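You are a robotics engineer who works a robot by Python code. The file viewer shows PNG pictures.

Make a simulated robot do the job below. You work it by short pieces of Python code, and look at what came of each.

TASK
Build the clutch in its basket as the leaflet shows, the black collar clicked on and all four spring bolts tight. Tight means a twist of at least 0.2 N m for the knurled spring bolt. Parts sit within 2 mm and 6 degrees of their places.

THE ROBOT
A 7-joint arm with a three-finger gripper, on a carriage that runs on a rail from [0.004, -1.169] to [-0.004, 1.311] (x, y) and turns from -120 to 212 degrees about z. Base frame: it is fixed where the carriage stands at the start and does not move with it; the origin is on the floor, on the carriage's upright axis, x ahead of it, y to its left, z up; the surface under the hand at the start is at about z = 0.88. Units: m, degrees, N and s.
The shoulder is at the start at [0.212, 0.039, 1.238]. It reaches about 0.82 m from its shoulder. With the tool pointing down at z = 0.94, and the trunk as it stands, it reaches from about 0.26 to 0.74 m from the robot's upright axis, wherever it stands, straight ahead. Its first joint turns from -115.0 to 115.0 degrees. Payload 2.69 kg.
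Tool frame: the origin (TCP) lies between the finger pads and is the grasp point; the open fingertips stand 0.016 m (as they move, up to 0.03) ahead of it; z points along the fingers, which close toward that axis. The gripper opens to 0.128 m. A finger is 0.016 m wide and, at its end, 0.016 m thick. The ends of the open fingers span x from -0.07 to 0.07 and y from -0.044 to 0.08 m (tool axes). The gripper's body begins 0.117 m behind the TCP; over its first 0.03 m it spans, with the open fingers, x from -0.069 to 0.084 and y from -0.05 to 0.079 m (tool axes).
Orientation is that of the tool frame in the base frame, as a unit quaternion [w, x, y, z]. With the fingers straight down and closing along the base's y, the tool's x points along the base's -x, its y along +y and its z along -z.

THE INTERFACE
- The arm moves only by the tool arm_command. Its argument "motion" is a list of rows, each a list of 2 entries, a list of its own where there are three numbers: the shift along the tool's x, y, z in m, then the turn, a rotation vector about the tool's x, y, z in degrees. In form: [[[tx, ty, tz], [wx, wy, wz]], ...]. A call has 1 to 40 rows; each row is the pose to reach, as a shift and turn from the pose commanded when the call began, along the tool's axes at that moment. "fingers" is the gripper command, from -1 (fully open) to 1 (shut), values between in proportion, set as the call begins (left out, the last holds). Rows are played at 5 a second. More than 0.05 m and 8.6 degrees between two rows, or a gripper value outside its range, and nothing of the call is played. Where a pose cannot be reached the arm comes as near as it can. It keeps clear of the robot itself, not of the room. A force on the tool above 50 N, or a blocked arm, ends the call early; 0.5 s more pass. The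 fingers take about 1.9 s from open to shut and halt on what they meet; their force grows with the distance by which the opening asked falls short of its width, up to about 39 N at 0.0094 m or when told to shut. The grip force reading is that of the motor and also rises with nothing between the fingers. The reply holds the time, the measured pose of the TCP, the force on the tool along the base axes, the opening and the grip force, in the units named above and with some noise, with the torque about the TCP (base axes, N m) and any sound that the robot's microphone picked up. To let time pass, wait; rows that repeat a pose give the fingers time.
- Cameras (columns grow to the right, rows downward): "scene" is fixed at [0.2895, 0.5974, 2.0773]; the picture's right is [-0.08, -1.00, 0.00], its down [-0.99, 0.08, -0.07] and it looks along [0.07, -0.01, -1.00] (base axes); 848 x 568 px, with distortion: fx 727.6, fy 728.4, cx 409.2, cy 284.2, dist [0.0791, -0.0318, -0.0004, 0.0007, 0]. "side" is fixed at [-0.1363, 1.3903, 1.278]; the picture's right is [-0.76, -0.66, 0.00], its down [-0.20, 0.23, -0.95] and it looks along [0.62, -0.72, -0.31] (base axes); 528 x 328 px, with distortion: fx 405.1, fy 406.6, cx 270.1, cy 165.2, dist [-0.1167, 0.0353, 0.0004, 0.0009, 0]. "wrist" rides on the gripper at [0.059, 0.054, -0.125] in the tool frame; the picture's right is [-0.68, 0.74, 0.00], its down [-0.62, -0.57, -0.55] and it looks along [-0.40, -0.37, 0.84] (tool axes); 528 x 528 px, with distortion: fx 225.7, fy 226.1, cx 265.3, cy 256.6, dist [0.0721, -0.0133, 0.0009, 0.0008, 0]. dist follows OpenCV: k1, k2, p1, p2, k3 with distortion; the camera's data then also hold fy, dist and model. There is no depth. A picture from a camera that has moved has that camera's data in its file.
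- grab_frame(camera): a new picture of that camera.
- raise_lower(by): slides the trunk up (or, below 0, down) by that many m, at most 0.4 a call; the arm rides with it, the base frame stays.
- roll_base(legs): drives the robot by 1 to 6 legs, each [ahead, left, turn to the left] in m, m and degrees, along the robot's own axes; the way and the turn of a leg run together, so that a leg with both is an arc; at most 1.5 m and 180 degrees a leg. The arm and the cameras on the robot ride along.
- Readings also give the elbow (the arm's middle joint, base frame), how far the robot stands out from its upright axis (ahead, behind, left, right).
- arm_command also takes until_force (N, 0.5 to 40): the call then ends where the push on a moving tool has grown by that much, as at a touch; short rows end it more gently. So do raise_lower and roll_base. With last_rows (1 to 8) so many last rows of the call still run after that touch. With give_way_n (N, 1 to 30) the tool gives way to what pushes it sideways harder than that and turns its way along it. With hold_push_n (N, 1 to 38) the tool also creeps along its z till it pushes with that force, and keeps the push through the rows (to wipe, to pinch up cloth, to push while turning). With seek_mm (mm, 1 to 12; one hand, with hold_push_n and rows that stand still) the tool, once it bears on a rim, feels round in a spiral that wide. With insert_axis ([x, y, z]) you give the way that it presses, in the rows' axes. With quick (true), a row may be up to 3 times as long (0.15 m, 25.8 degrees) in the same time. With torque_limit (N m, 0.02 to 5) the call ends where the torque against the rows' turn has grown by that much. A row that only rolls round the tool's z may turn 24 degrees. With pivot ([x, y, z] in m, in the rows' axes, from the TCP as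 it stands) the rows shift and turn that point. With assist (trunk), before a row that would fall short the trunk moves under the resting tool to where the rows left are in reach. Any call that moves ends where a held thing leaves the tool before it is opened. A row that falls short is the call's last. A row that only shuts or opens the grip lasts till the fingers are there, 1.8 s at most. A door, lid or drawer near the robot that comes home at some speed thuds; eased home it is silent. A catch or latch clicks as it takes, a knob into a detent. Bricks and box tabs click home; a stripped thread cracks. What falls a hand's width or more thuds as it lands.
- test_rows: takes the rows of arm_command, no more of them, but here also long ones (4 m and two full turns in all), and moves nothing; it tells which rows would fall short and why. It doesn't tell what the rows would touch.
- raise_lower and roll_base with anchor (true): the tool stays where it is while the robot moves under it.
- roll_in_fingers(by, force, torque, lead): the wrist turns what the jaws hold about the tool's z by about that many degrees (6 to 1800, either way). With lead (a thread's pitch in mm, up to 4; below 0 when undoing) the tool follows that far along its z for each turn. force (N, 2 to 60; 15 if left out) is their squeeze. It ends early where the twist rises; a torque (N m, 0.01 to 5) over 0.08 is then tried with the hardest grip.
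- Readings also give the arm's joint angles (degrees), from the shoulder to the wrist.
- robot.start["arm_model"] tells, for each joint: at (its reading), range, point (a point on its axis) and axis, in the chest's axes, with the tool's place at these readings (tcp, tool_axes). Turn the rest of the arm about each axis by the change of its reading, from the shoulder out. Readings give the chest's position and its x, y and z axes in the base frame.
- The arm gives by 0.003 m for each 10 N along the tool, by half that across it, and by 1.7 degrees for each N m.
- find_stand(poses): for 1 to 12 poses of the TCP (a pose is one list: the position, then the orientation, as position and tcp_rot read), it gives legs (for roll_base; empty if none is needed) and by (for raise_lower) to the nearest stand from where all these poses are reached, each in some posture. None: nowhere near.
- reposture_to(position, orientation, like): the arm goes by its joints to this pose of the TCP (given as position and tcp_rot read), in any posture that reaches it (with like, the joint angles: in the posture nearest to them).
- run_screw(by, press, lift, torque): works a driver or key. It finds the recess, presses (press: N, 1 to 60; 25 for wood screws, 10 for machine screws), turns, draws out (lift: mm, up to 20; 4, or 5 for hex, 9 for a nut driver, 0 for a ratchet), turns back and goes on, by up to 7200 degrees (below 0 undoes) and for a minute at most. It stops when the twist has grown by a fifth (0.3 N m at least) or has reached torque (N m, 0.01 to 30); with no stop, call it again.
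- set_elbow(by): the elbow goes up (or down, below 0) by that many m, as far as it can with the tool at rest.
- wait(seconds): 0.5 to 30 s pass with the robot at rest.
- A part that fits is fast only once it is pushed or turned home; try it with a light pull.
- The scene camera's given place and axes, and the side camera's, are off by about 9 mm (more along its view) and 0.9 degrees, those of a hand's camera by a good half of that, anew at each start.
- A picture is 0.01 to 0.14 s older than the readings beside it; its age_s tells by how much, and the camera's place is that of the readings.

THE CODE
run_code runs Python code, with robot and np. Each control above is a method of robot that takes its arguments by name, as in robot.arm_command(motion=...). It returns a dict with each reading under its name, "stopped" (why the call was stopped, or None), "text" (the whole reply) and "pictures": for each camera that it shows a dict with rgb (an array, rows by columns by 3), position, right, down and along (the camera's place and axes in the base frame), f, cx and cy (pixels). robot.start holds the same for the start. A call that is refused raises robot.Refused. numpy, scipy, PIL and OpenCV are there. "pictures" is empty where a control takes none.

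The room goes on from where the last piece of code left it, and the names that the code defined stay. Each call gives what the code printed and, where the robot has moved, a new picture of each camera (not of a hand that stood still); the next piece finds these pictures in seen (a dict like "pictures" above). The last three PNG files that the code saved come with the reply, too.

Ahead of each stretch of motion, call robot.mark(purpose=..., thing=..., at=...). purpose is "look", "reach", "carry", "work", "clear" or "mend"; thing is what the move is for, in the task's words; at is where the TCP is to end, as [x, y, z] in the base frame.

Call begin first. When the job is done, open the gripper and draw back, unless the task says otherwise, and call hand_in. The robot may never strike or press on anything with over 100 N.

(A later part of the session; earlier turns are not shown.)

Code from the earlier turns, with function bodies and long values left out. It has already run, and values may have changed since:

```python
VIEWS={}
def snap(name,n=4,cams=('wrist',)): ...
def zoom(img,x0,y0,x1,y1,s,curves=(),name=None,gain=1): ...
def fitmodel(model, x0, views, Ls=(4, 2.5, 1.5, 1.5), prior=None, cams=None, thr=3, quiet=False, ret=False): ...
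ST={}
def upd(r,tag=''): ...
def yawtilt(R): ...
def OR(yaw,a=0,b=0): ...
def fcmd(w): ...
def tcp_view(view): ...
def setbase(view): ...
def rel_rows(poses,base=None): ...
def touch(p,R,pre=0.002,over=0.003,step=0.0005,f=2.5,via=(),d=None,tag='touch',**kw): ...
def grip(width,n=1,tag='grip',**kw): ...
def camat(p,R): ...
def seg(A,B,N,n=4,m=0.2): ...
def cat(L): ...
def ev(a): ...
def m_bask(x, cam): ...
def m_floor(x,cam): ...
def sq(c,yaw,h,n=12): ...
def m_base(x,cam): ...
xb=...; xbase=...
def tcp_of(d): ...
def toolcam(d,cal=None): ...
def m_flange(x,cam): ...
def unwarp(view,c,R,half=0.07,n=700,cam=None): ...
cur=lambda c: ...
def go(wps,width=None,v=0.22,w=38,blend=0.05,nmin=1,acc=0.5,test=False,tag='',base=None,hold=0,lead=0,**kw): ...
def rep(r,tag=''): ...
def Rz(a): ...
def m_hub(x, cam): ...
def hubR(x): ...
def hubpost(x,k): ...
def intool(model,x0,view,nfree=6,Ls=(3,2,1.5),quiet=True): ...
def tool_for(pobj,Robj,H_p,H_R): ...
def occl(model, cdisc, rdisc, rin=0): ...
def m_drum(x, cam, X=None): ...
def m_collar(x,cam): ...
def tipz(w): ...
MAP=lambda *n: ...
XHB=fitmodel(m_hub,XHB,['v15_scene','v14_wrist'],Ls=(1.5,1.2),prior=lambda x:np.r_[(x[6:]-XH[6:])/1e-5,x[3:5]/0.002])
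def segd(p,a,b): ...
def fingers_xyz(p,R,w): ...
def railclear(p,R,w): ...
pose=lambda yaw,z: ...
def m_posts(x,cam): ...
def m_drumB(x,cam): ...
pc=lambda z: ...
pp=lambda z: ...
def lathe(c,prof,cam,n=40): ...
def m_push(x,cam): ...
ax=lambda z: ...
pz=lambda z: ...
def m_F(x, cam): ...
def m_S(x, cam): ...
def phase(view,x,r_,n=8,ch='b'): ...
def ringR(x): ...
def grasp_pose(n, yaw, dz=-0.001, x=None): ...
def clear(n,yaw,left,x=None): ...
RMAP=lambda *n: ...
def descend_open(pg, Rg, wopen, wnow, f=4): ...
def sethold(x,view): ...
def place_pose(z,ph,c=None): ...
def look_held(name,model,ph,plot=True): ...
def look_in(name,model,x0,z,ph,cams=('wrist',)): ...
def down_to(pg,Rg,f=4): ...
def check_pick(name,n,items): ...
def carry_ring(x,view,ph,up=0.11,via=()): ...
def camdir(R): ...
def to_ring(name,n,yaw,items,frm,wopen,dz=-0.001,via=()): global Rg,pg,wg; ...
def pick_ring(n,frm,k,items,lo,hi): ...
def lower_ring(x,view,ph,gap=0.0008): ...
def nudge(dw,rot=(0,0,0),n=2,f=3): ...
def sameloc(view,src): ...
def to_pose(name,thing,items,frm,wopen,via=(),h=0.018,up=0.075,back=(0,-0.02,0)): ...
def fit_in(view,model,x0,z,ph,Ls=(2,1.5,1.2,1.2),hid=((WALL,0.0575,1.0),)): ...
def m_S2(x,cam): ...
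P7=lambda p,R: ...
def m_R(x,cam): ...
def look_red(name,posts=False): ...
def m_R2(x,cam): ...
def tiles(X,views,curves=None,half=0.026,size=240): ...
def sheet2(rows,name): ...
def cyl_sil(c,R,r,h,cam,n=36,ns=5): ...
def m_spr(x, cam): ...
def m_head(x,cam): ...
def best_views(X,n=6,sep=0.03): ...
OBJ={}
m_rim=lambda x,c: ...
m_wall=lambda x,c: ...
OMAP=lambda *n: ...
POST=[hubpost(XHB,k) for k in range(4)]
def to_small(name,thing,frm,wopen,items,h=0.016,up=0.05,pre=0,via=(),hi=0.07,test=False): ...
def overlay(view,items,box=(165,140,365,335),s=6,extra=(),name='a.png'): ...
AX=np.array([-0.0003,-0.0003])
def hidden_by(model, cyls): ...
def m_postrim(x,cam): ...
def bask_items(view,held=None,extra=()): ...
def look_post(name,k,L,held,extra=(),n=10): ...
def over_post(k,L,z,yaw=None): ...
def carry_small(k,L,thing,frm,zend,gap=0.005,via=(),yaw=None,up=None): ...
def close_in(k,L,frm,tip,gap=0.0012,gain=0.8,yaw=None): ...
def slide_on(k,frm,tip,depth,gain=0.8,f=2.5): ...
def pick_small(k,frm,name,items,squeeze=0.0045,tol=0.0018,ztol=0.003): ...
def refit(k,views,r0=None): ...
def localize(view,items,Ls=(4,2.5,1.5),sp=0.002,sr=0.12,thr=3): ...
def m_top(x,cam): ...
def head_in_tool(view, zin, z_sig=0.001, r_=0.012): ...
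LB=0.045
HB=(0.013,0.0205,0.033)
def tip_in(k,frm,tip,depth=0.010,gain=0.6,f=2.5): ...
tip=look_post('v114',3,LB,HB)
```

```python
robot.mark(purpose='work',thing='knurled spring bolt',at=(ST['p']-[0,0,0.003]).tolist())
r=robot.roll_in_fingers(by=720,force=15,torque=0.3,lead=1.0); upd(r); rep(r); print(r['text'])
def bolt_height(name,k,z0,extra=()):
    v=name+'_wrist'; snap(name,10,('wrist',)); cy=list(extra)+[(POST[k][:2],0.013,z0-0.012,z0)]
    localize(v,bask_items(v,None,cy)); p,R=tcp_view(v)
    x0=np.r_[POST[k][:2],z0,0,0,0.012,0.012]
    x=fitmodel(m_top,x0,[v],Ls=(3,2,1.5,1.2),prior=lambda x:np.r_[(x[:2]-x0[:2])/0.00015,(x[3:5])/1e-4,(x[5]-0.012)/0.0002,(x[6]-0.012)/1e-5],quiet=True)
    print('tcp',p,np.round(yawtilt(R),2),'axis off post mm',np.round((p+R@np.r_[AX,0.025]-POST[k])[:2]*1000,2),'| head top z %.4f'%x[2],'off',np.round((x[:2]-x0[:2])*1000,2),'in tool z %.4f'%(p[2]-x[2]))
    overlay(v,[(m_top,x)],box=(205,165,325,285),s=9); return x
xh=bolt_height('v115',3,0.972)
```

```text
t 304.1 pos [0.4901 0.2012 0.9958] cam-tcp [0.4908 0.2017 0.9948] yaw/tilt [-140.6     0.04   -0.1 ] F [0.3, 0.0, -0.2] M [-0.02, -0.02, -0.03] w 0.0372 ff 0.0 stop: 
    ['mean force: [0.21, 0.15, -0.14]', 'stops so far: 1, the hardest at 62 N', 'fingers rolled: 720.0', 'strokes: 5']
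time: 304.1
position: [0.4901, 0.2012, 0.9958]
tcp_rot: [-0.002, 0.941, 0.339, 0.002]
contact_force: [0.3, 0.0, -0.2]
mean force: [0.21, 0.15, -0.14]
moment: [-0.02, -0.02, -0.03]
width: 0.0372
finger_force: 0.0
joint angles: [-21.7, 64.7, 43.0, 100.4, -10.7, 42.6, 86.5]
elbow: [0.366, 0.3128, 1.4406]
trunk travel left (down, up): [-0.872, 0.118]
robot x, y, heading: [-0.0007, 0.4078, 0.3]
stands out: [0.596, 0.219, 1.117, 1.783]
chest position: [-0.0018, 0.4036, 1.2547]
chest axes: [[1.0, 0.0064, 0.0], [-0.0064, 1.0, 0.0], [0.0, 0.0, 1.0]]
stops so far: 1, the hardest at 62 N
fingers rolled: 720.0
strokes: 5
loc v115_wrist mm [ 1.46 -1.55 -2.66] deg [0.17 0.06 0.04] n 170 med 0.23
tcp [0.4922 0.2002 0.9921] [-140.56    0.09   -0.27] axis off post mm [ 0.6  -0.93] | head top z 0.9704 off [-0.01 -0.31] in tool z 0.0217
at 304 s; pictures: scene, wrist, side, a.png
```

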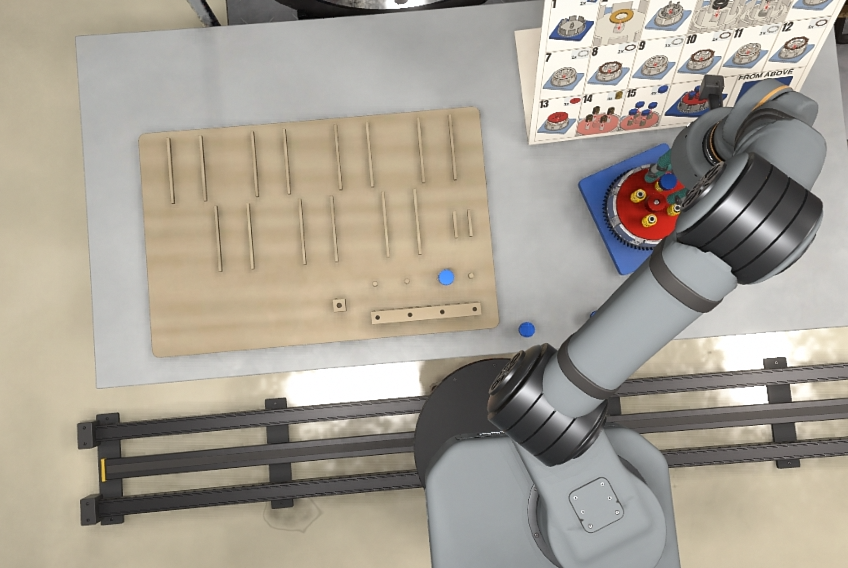

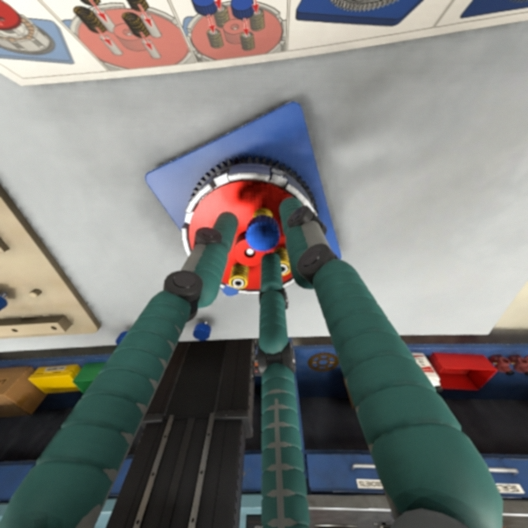

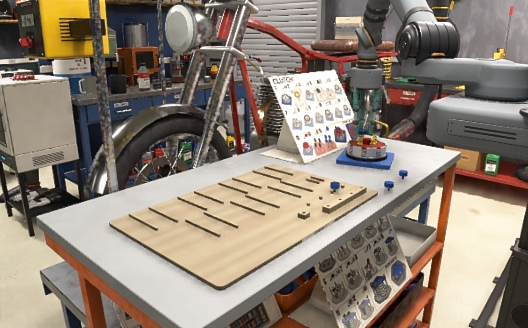

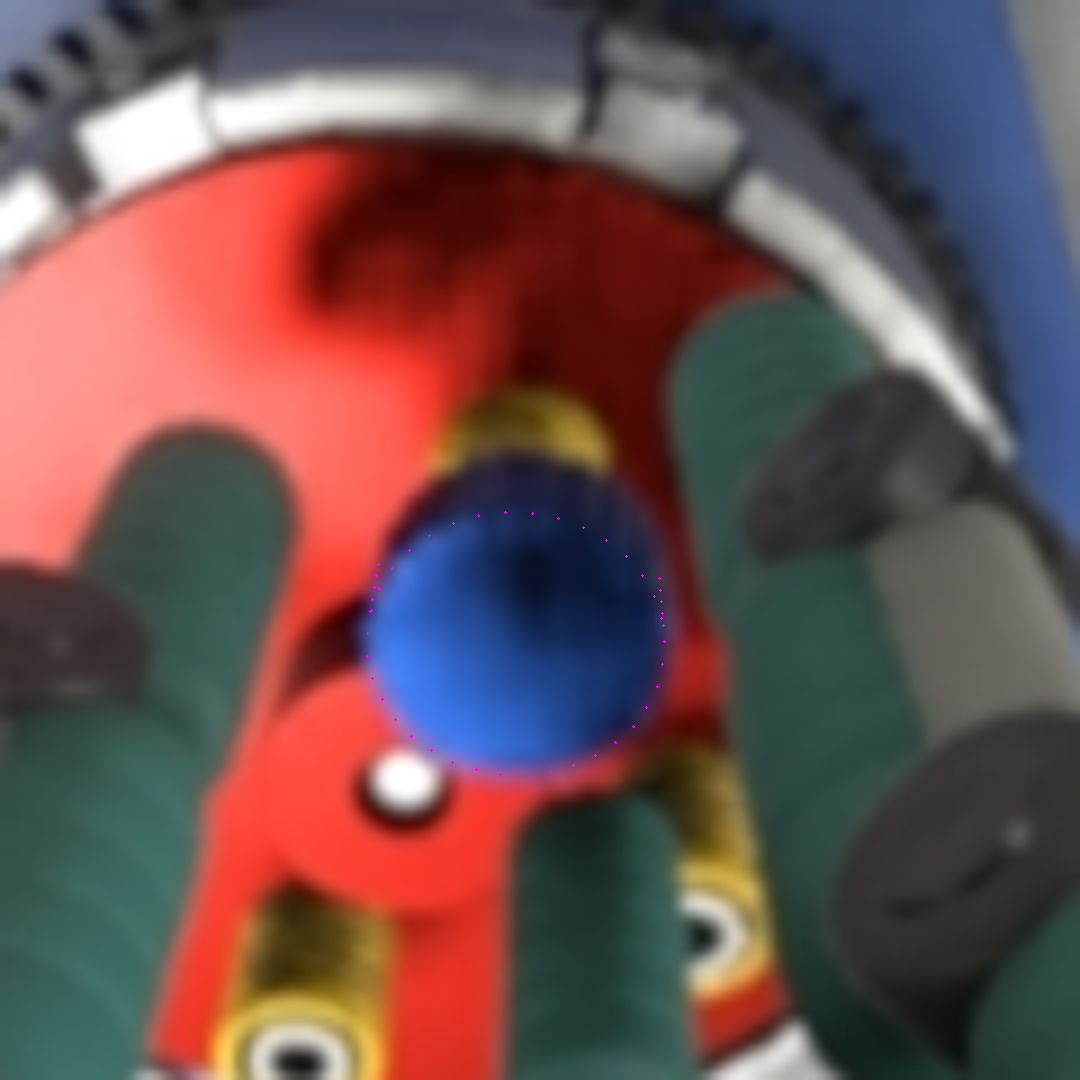

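```python
r=robot.roll_in_fingers(by=1080,force=15,torque=0.3,lead=1.0); upd(r); rep(r); print(r['text'])
xh=bolt_height('v116',3,0.9705)
```

```text
t 336.6 pos [0.4895 0.201  0.9945] cam-tcp [0.4904 0.2011 0.993 ] yaw/tilt [-93.59   0.01   0.03] F [0.5, -0.1, 0.4] M [0.01, -0.01, 0.01] w 0.0372 ff 0.2 stop: the twist at the wrist rose to the torque asked for
    ['mean force: [0.14, 0.16, 0.05]', 'stops so far: 1, the hardest at 62 N', 'fingers rolled: 361.0', 'strokes: 4', 'stopped: the twist at the wrist rose to the torque asked for']
time: 336.6
position: [0.4895, 0.201, 0.9945]
tcp_rot: [-0.001, 0.727, 0.686, 0.0]
contact_force: [0.5, -0.1, 0.4]
mean force: [0.14, 0.16, 0.05]
moment: [0.01, -0.01, 0.01]
width: 0.0372
finger_force: 0.2
joint angles: [-11.3, 52.1, 40.0, 107.8, -9.4, 37.5, 43.1]
elbow: [0.3732, 0.2998, 1.4558]
trunk travel left (down, up): [-0.873, 0.117]
robot x, y, heading: [-0.0007, 0.4079, 0.3]
stands out: [0.573, 0.219, 1.117, 1.783]
chest position: [-0.0018, 0.4036, 1.2547]
chest axes: [[1.0, 0.0064, 0.0], [-0.0064, 1.0, 0.0], [0.0, 0.0, 1.0]]
stops so far: 1, the hardest at 62 N
fingers rolled: 361.0
strokes: 4
stopped: the twist at the wrist rose to the torque asked for
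loc v116_wrist mm [ 2.1  -0.76 -1.43] deg [0.01 0.21 0.08] n 213 med 0.21
tcp [0.4925 0.2004 0.9916] [-93.51   0.22   0.02] axis off post mm [ 0.89 -1.19] | head top z 0.9703 off [ 0.7  -0.02] in tool z 0.0213
at 337 s; pictures: scene, wrist, side, a.png
```

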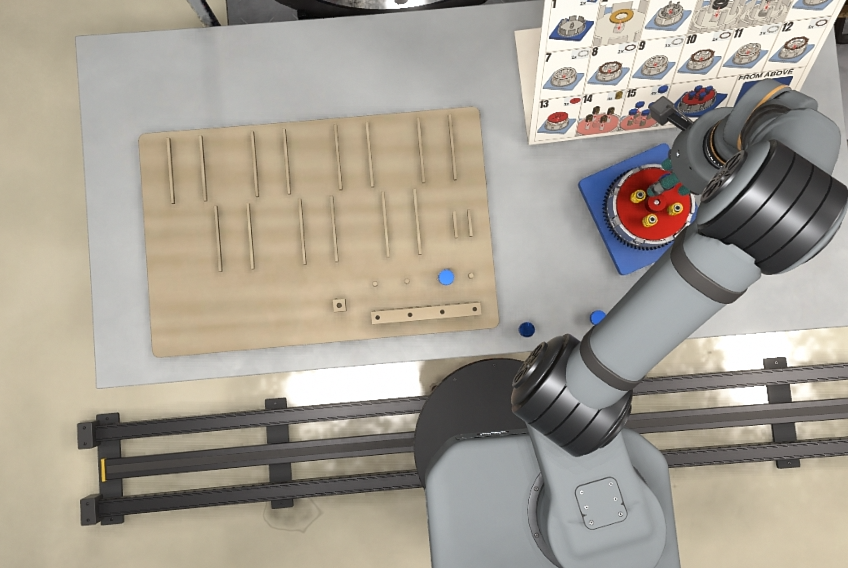

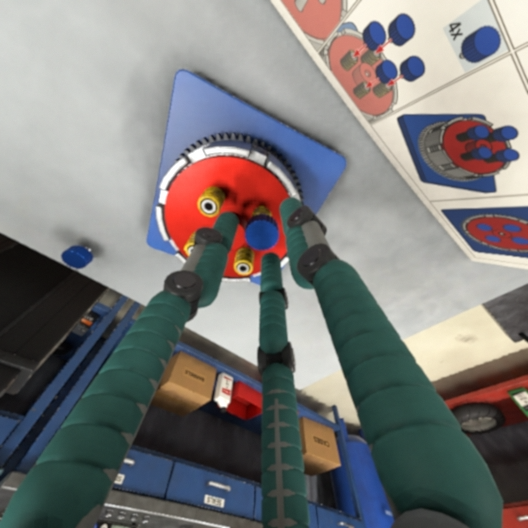

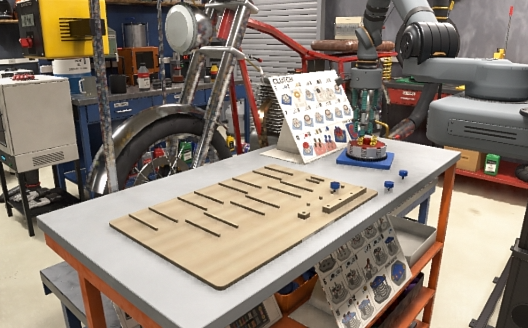

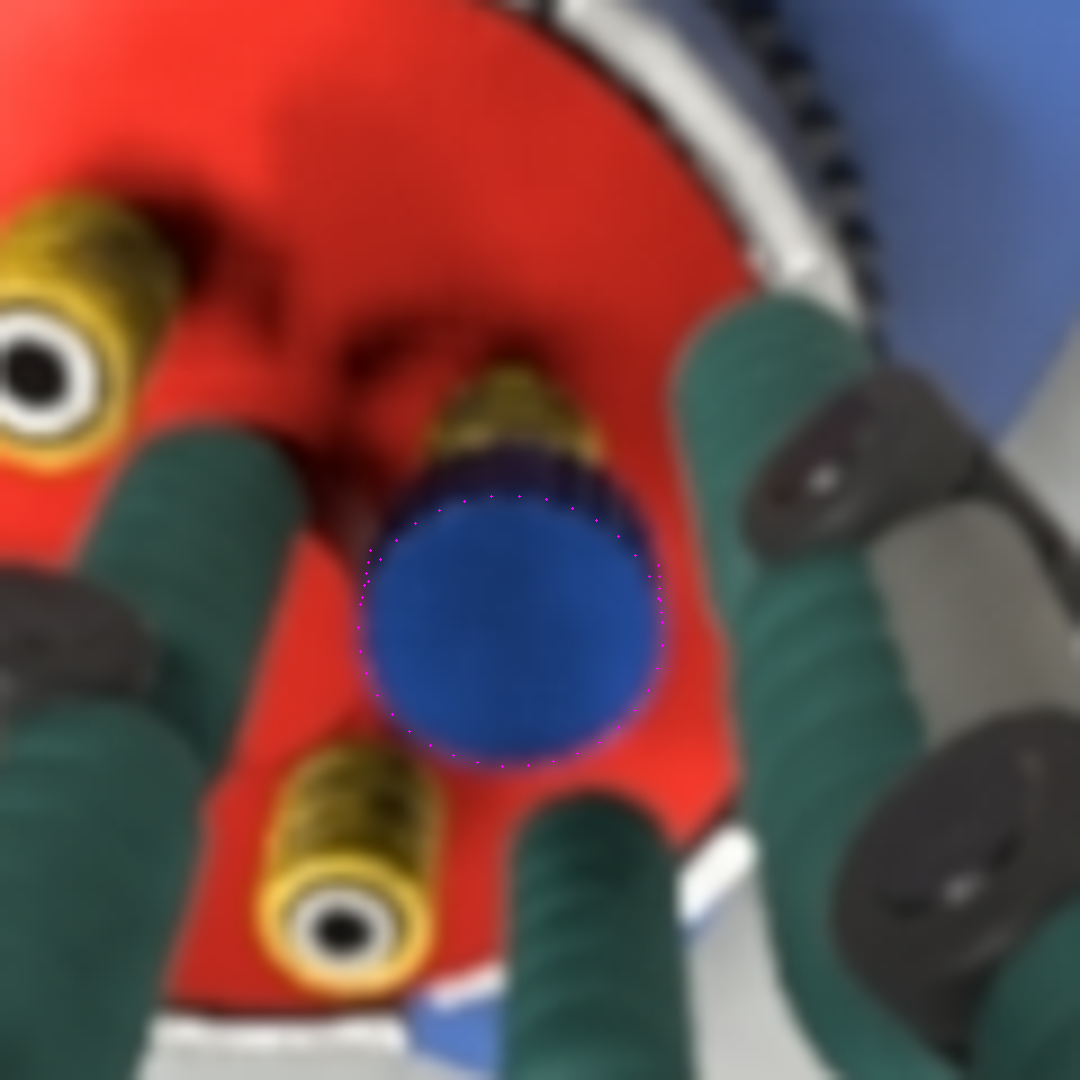

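```python
BOLT={3:0.9705}
setbase('v116_wrist'); robot.mark(purpose='clear',thing='knurled spring bolt',at=(ST['p']+[0,0,0.03]).tolist())
wg=0.0243; Rg=OR(0); pg=np.r_[OBJ['b2'][:2],0.9099-0.0085+tipz(wg)]
r=to_small('v117','knurled spring bolt','v116_wrist',0.034,OMAP('b2'),up=0.04,via=[(np.r_[0.43,0.40,1.02],OR(-40))],hi=0.05,h=0.016)
VIEWS['v117_wrist'].pop('dx'); p,R=tcp_view('v117_wrist'); it,e=head_in_tool('v117_wrist',p[2]-0.001-0.9099); print(p+e,OBJ['b2'][:3])
zoom(VIEWS['v117_scene']['rgb'],600,155,700,255,8,name='b.png');
```

```text
t 340.3 pos [0.3769 0.5437 0.9505] cam-tcp [0.3775 0.5446 0.9484] yaw/tilt [ 0.01 -0.27 -0.3 ] F [-0.4, -0.7, 0.4] M [-0.01, 0.01, 0.0] w 0.0346 ff 0.1 stop: 
    ["joints allow a turn about the tool's z of: [180.0, -330.0]", 'stops so far: 1, the hardest at 62 N']
    err mm [-1.7  1.9  2.1] deg [ 0.3  -0.27  0.01] q [-70.0, 72.5, 38.3, 135.5, 0.4, 7.0, -6.1] rows 16
loc v117_wrist mm [ 0.55 -0.78  1.56] deg [ 0.  0. -0.] n 47 med 0.2
tcp-goal [-0.0012  0.0011  0.0196] [ 0.0085 -0.262  -0.2982]
head in tool mm [-0.1  -0.61 37.56] r 11.92 | world shift to centre [-0.2  -0.31]
[0.3773 0.5443 0.9484] [0.3792 0.5427 0.9099]
at 340 s; pictures: scene, wrist, side, a.png, b.png
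```

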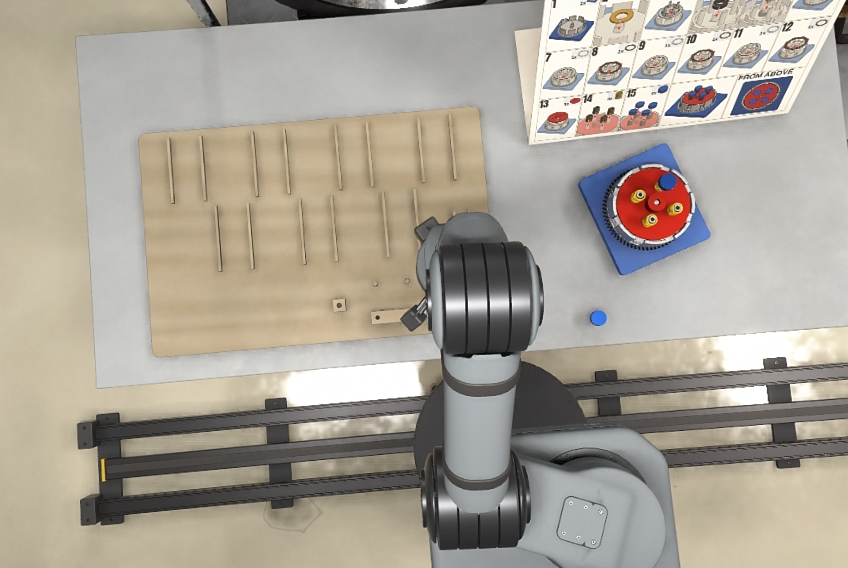

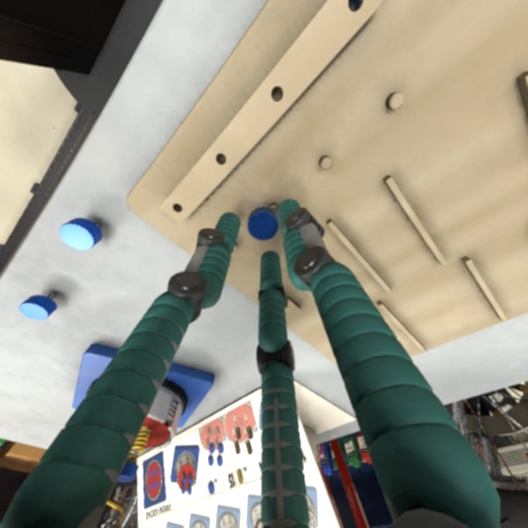

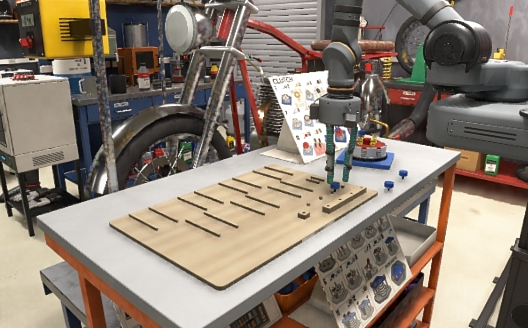

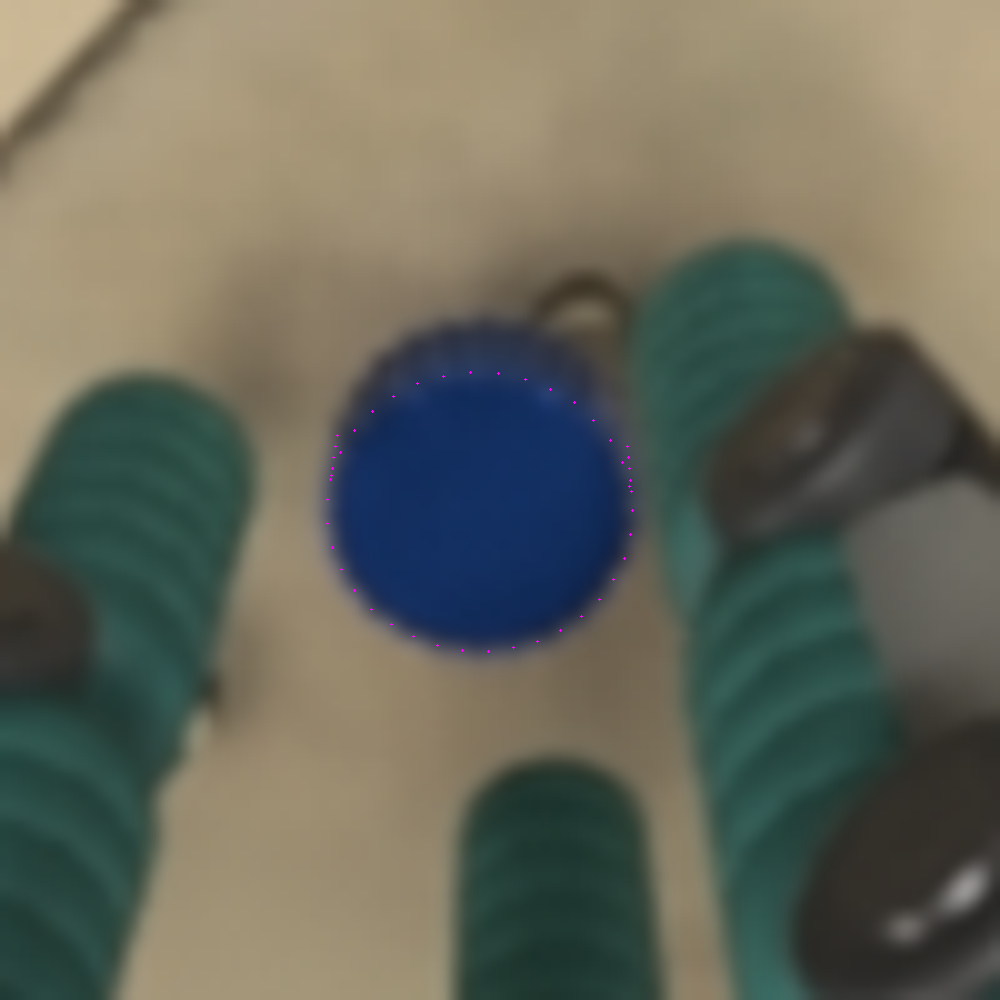

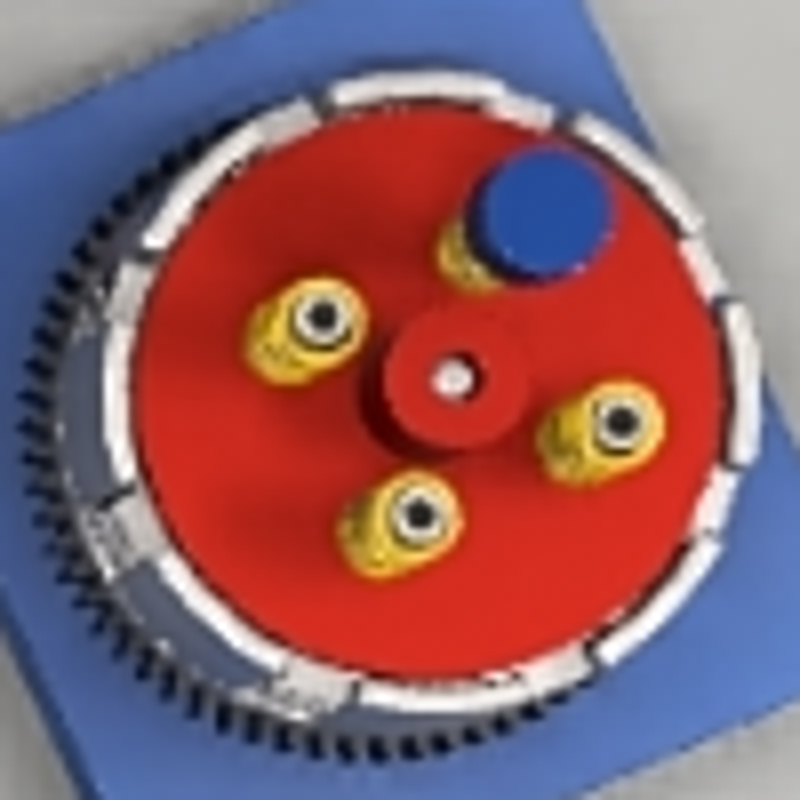

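```python
def pick_bolt(k,frm,name,it,e,squeeze=0.006,zin=0.0208):
    global pg
    setbase(frm); pg=ST['p']+np.r_[e[:2]*0.6,-(it[2]-zin)]; r=down_to(pg,ST['R'].copy(),f=2.5)
    snap(name+'a',8,('wrist',)); p,R=tcp_view(name+'a_wrist'); it,e=head_in_tool(name+'a_wrist',p[2]-0.001-OBJ[k][2])
    if r['stopped'] or np.hypot(*e[:2])>0.002: print('NOT GRIPPED'); return None
    r=grip(wg-squeeze); snap(name,8,('wrist',)); it,e=head_in_tool(name+'_wrist',it[2])
    cd=np.array([0.059,0.054])/0.08; zt=it[2]+((it[:2]-AX)@cd)*(0.125+it[2])/0.08; print('head top depth if on axis %.4f'%zt,'across mm %.2f'%(1000*((it[:2]-AX)@[-cd[1],cd[0]])))
    VIEWS[name+'_wrist']['dx']=np.array([0.0005,-0.0005,-0.001,0,0,0]); VIEWS[name+'_wrist']['piv']=tcp_of(VIEWS[name+'_wrist'])[0]
    return zt
zt=pick_bolt('b2','v117_wrist','v118',it,e)
```

```text
t 341.7 pos [0.3776 0.5432 0.9328] cam-tcp [0.377  0.5431 0.931 ] yaw/tilt [-0.15 -0.32 -0.37] F [0.1, -0.8, 0.8] M [0.0, 0.03, -0.02] w 0.0346 ff 0.0 stop: 
    ["joints allow a turn about the tool's z of: [330.0, -330.0]", 'stops so far: 1, the hardest at 62 N']
head in tool mm [-0.03 -0.46 20.16] r 11.88 | world shift to centre [-0.27 -0.16]
grip t 342.5 pos [0.3775 0.5432 0.9328] cam-tcp [0.3768 0.5431 0.9309] yaw/tilt [-0.15 -0.33 -0.36] F [1.7, 0.2, 0.4] M [-0.03, -0.02, -0.02] w 0.0245 ff 21.8 stop: 
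    ['mean force: [0.13, -0.02, -0.03]', "joints allow a turn about the tool's z of: [330.0, -330.0]", 'stops so far: 1, the hardest at 62 N']
head in tool mm [ 0.1   0.4  20.15] r 12.01 | world shift to centre [-0.4   0.71]
head top depth if on axis 0.0216 across mm 0.25
at 343 s; pictures: scene, wrist, side, a.png
```

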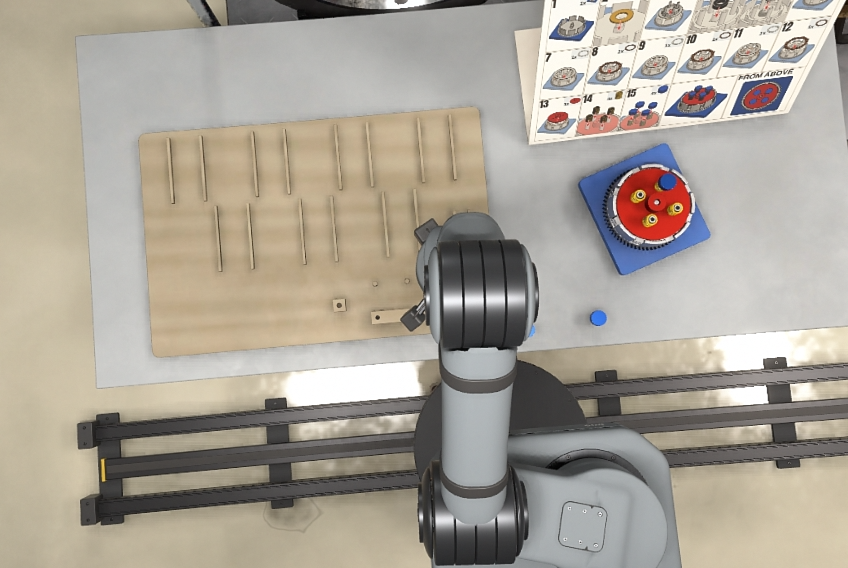

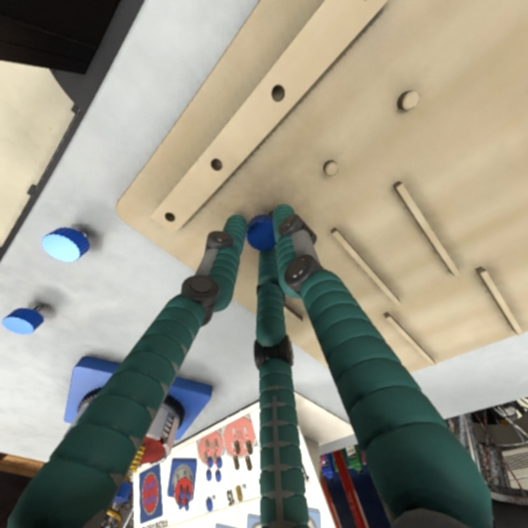

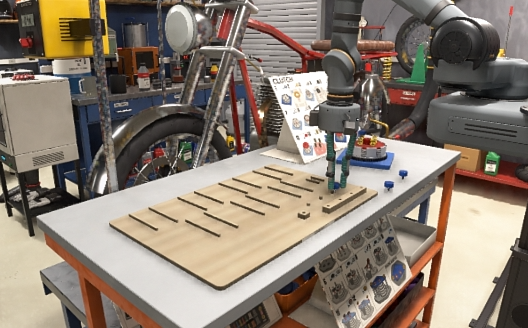

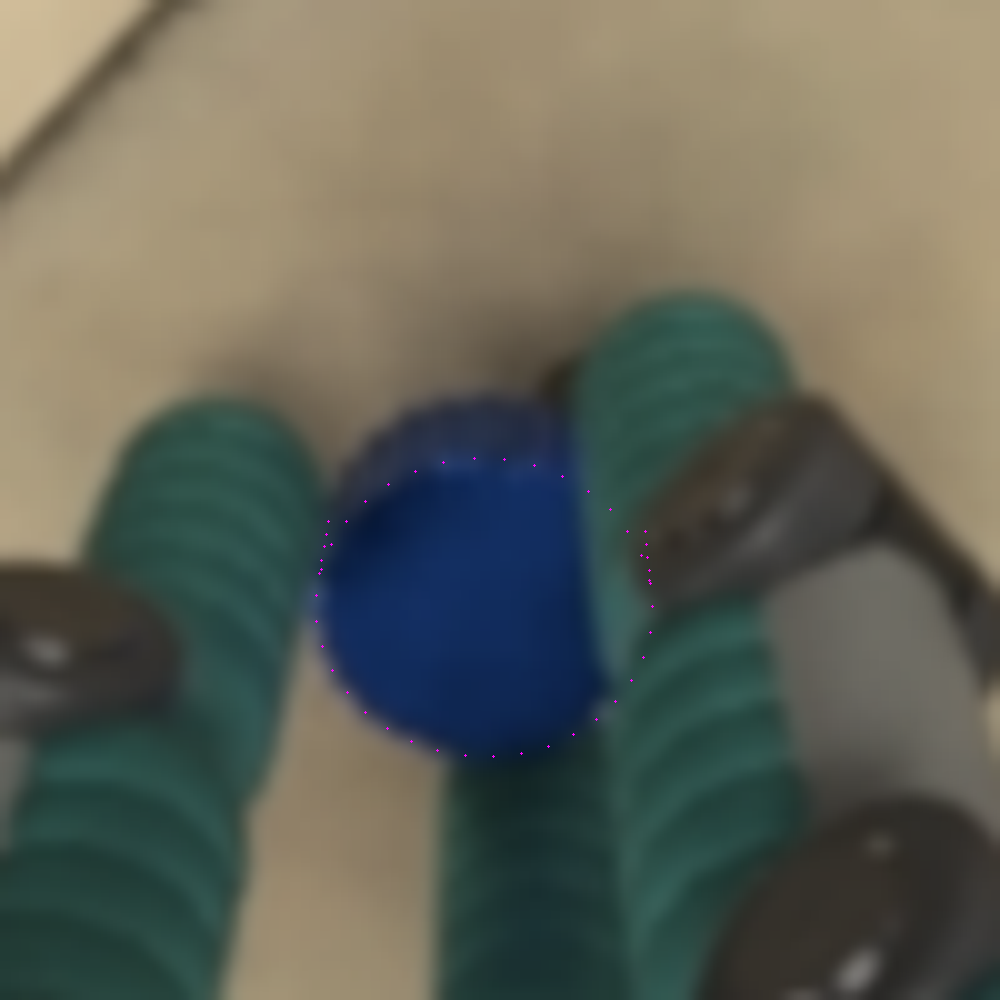

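```python
LB=zt+0.0243; HB=(0.013,zt,zt+0.0125)
BX=lambda:[(POST[j][:2],0.013,BOLT[j]-0.012,BOLT[j]) for j in BOLT]
def bask_items(view,held=None,extra=()):
    p,R=tcp_view(view); cy=[(POST[k][:2],0.0095,0.933,0.9575) for k in range(4)]+BX()+list(extra)
    if held: cy.append((p[:2],held[0],p[2]-held[2],p[2]-held[1]))
    return [(hidden_by(m_wall,cy),xb),(m_base,xbase),(hidden_by(m_posts,cy[4:]),XHB)]
def refit_hub(views,extra=()):
    global XHB,POST
    x0=XHB.copy(); mod=hidden_by(m_posts,BX()+list(extra))
    x=fitmodel(mod,x0,views,Ls=(2,1.5,1.2),prior=lambda x:np.r_[(x[6:]-x0[6:])/1e-5,(x[2]-x0[2])/1e-5,(x[3:5]-x0[3:5])/1e-4],quiet=False)
    print('hub moved mm',np.round((x-x0)[:2]*1000,2),'deg',round(np.degrees(x[5]-x0[5]),2)); return x
r=carry_small(1,LB,'knurled spring bolt','v118_wrist',0.9495,gap=0.006,via=[(np.r_[0.425,0.40,1.035],OR(45))],up=1.0,yaw=87); tip=look_post('v119',1,LB,HB)
p,R=tcp_view('v119_wrist'); xh_=refit_hub(['v119_wrist'],[(p[:2],0.013,p[2]-HB[2],p[2]-HB[1])])
```

```text
t 346.4 pos [0.4382 0.2272 1.0154] cam-tcp [0.4379 0.2262 1.0152] yaw/tilt [86.72 -0.02  0.1 ] F [0.0, 1.0, 0.2] M [0.03, 0.01, 0.02] w 0.0245 ff 21.5 stop: 
    ["joints allow a turn about the tool's z of: [320.0, -30.0]", 'stops so far: 1, the hardest at 62 N']
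    err mm [ 0.1 -0.1  4.8] deg [-0.1  -0.02 -0.28] q [-22.3, 67.8, 33.3, 116.9, -9.1, 34.3, -140.6] rows 17
loc v119_wrist mm [ 0.74 -0.19 -2.83] deg [-0.   -0.24 -0.01] n 159 med 0.22
tcp [0.4387 0.226  1.0124] [86.71 -0.26  0.1 ] | end off post mm [ 1.02 -0.37  7.97]
  med|res| [('v119_w', 0, 24, 0.22)]
hub moved mm [-0.26 -0.47] deg 0.19
at 346 s; pictures: scene, wrist, side, a.png
```

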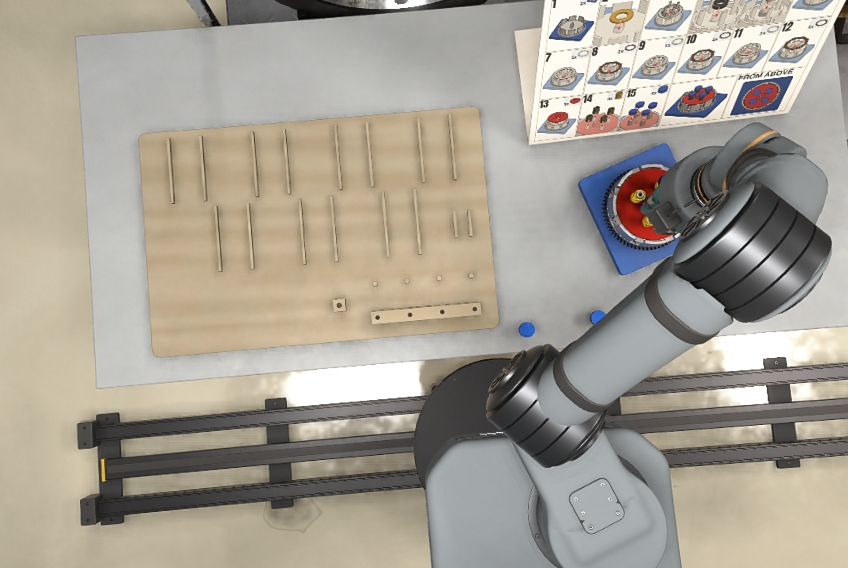

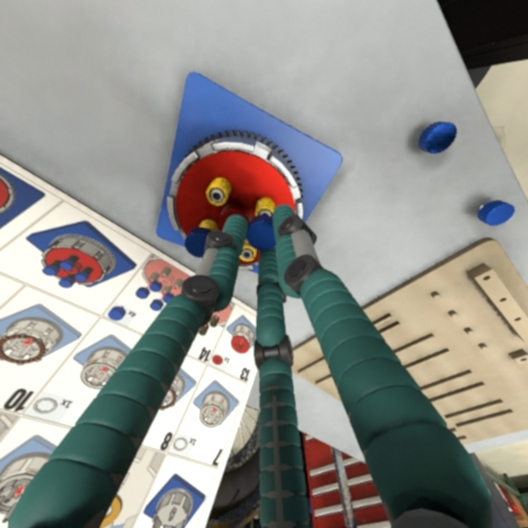

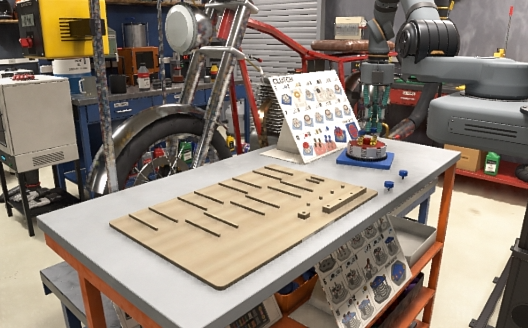

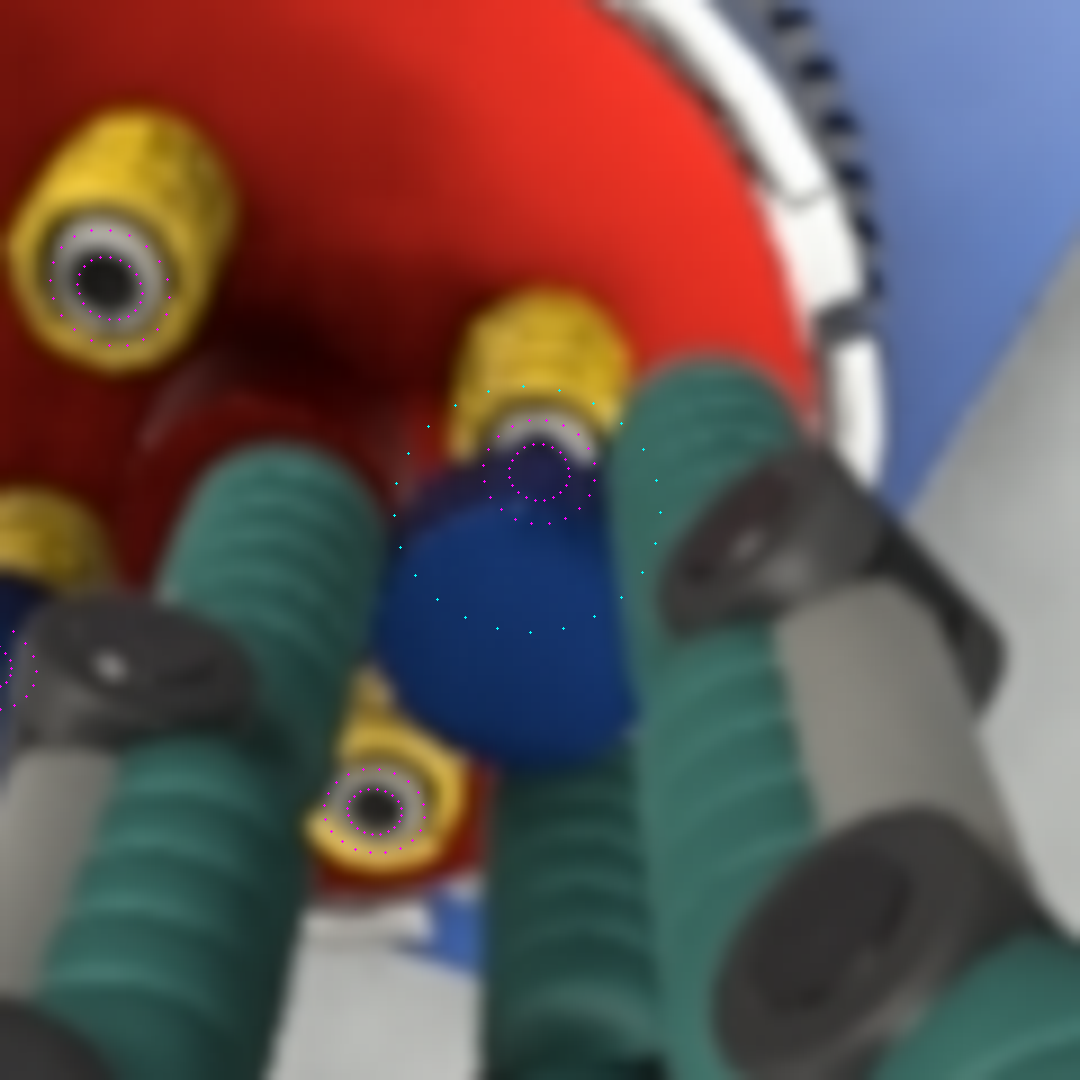

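```python
XHB=xh_; old=POST[1].copy(); POST=[hubpost(XHB,k) for k in range(4)]; print((tip-POST[1])*1000)
r=close_in(1,LB,'v119_wrist',tip,gap=0.002,gain=0.7); tip=look_post('v120',1,LB,HB)
```

```text
[1.3218 0.1897 7.9657]
 t 347.5 pos [0.437  0.2274 1.0088] cam-tcp [0.4374 0.2275 1.007 ] yaw/tilt [86.74 -0.01  0.04] F [-0.1, -0.2, -0.3] M [-0.03, 0.01, -0.03] w 0.0245 ff 21.4 stop: 
    ["joints allow a turn about the tool's z of: [320.0, -30.0]", 'stops so far: 1, the hardest at 62 N']
loc v120_wrist mm [ 0.5  -1.63 -1.15] deg [-0.01 -0.14 -0.05] n 158 med 0.25
tcp [0.4379 0.2258 1.0058] [86.69 -0.14  0.05] | end off post mm [0.44 0.04 1.39]
at 347 s; pictures: scene, wrist, side, a.png
```

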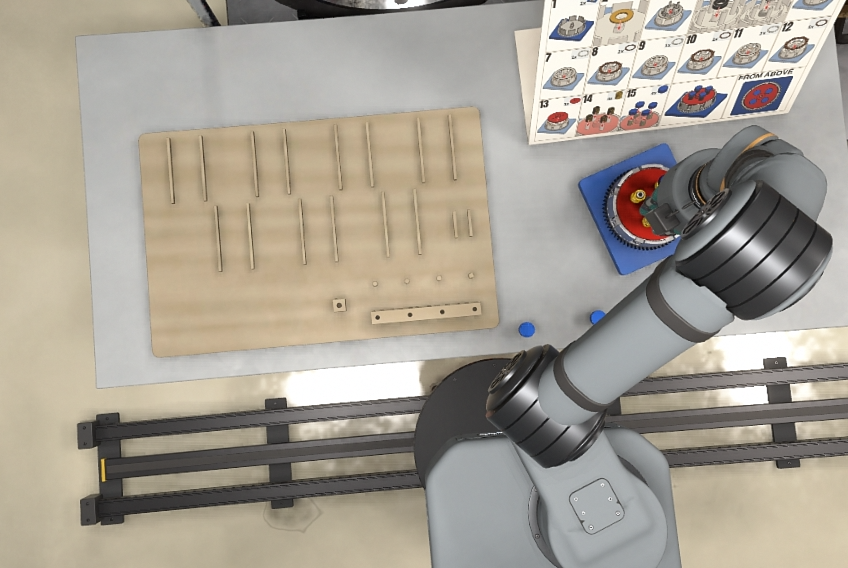

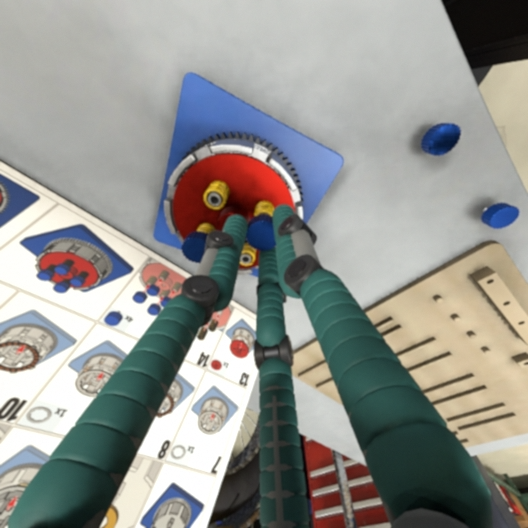

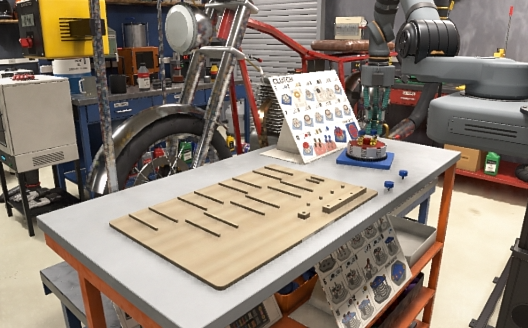

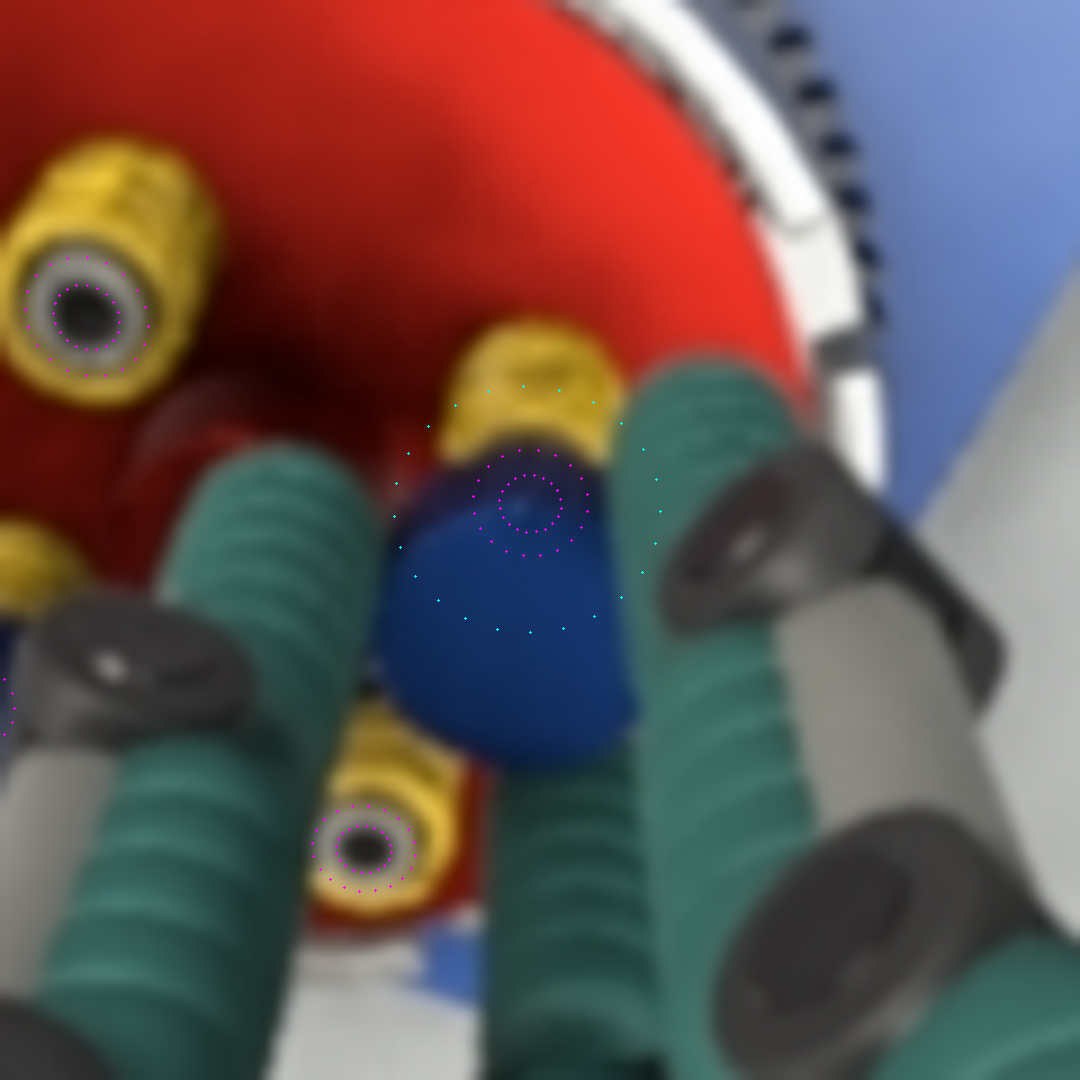

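```python
def tip_in(k,frm,tip,gain=0.6,f=2.5):
    setbase(frm); e=(POST[k]-tip)[:2]*gain; p0,R0=ST['p'].copy(),ST['R'].copy(); h=tip[2]-POST[k][2]
    ds=np.r_[h*0.4,h+np.array([0,0.001,0.0025,0.0045,0.0065,0.0078,0.0086,0.0093,0.010,0.0107])]
    r=robot.arm_command(motion=rel_rows([(p0+np.r_[e,-d],R0) for d in ds]),until_force=f); upd(r); rep(r); return r
r=tip_in(1,'v120_wrist',tip); tip=look_post('v121',1,LB,HB)
g=robot.grab_frame(camera='wrist'); print([k for k in g.keys()]); print(g['text'])
```

```text
t 350.4 pos [0.4368 0.2282 0.9978] cam-tcp [0.4351 0.2274 0.9951] yaw/tilt [86.77  0.03 -0.1 ] F [-0.6, 0.6, 0.1] M [0.03, 0.0, -0.01] w 0.0245 ff 21.2 stop: stopped in row 11: the force on the tool changed by as much 
    ["joints allow a turn about the tool's z of: [310.0, -40.0]", 'stops so far: 1, the hardest at 62 N']
loc v121_wrist mm [ 2.03 -1.23 -1.34] deg [ 0.01 -0.21 -0.04] n 151 med 0.26
tcp [0.4371 0.2261 0.9937] [86.74 -0.19 -0.11] | end off post mm [ -0.31   0.49 -10.7 ]
['stopped', 'text', 'taken', 'pictures']
taken
at 350 s; pictures: scene, wrist, side, a.png
```

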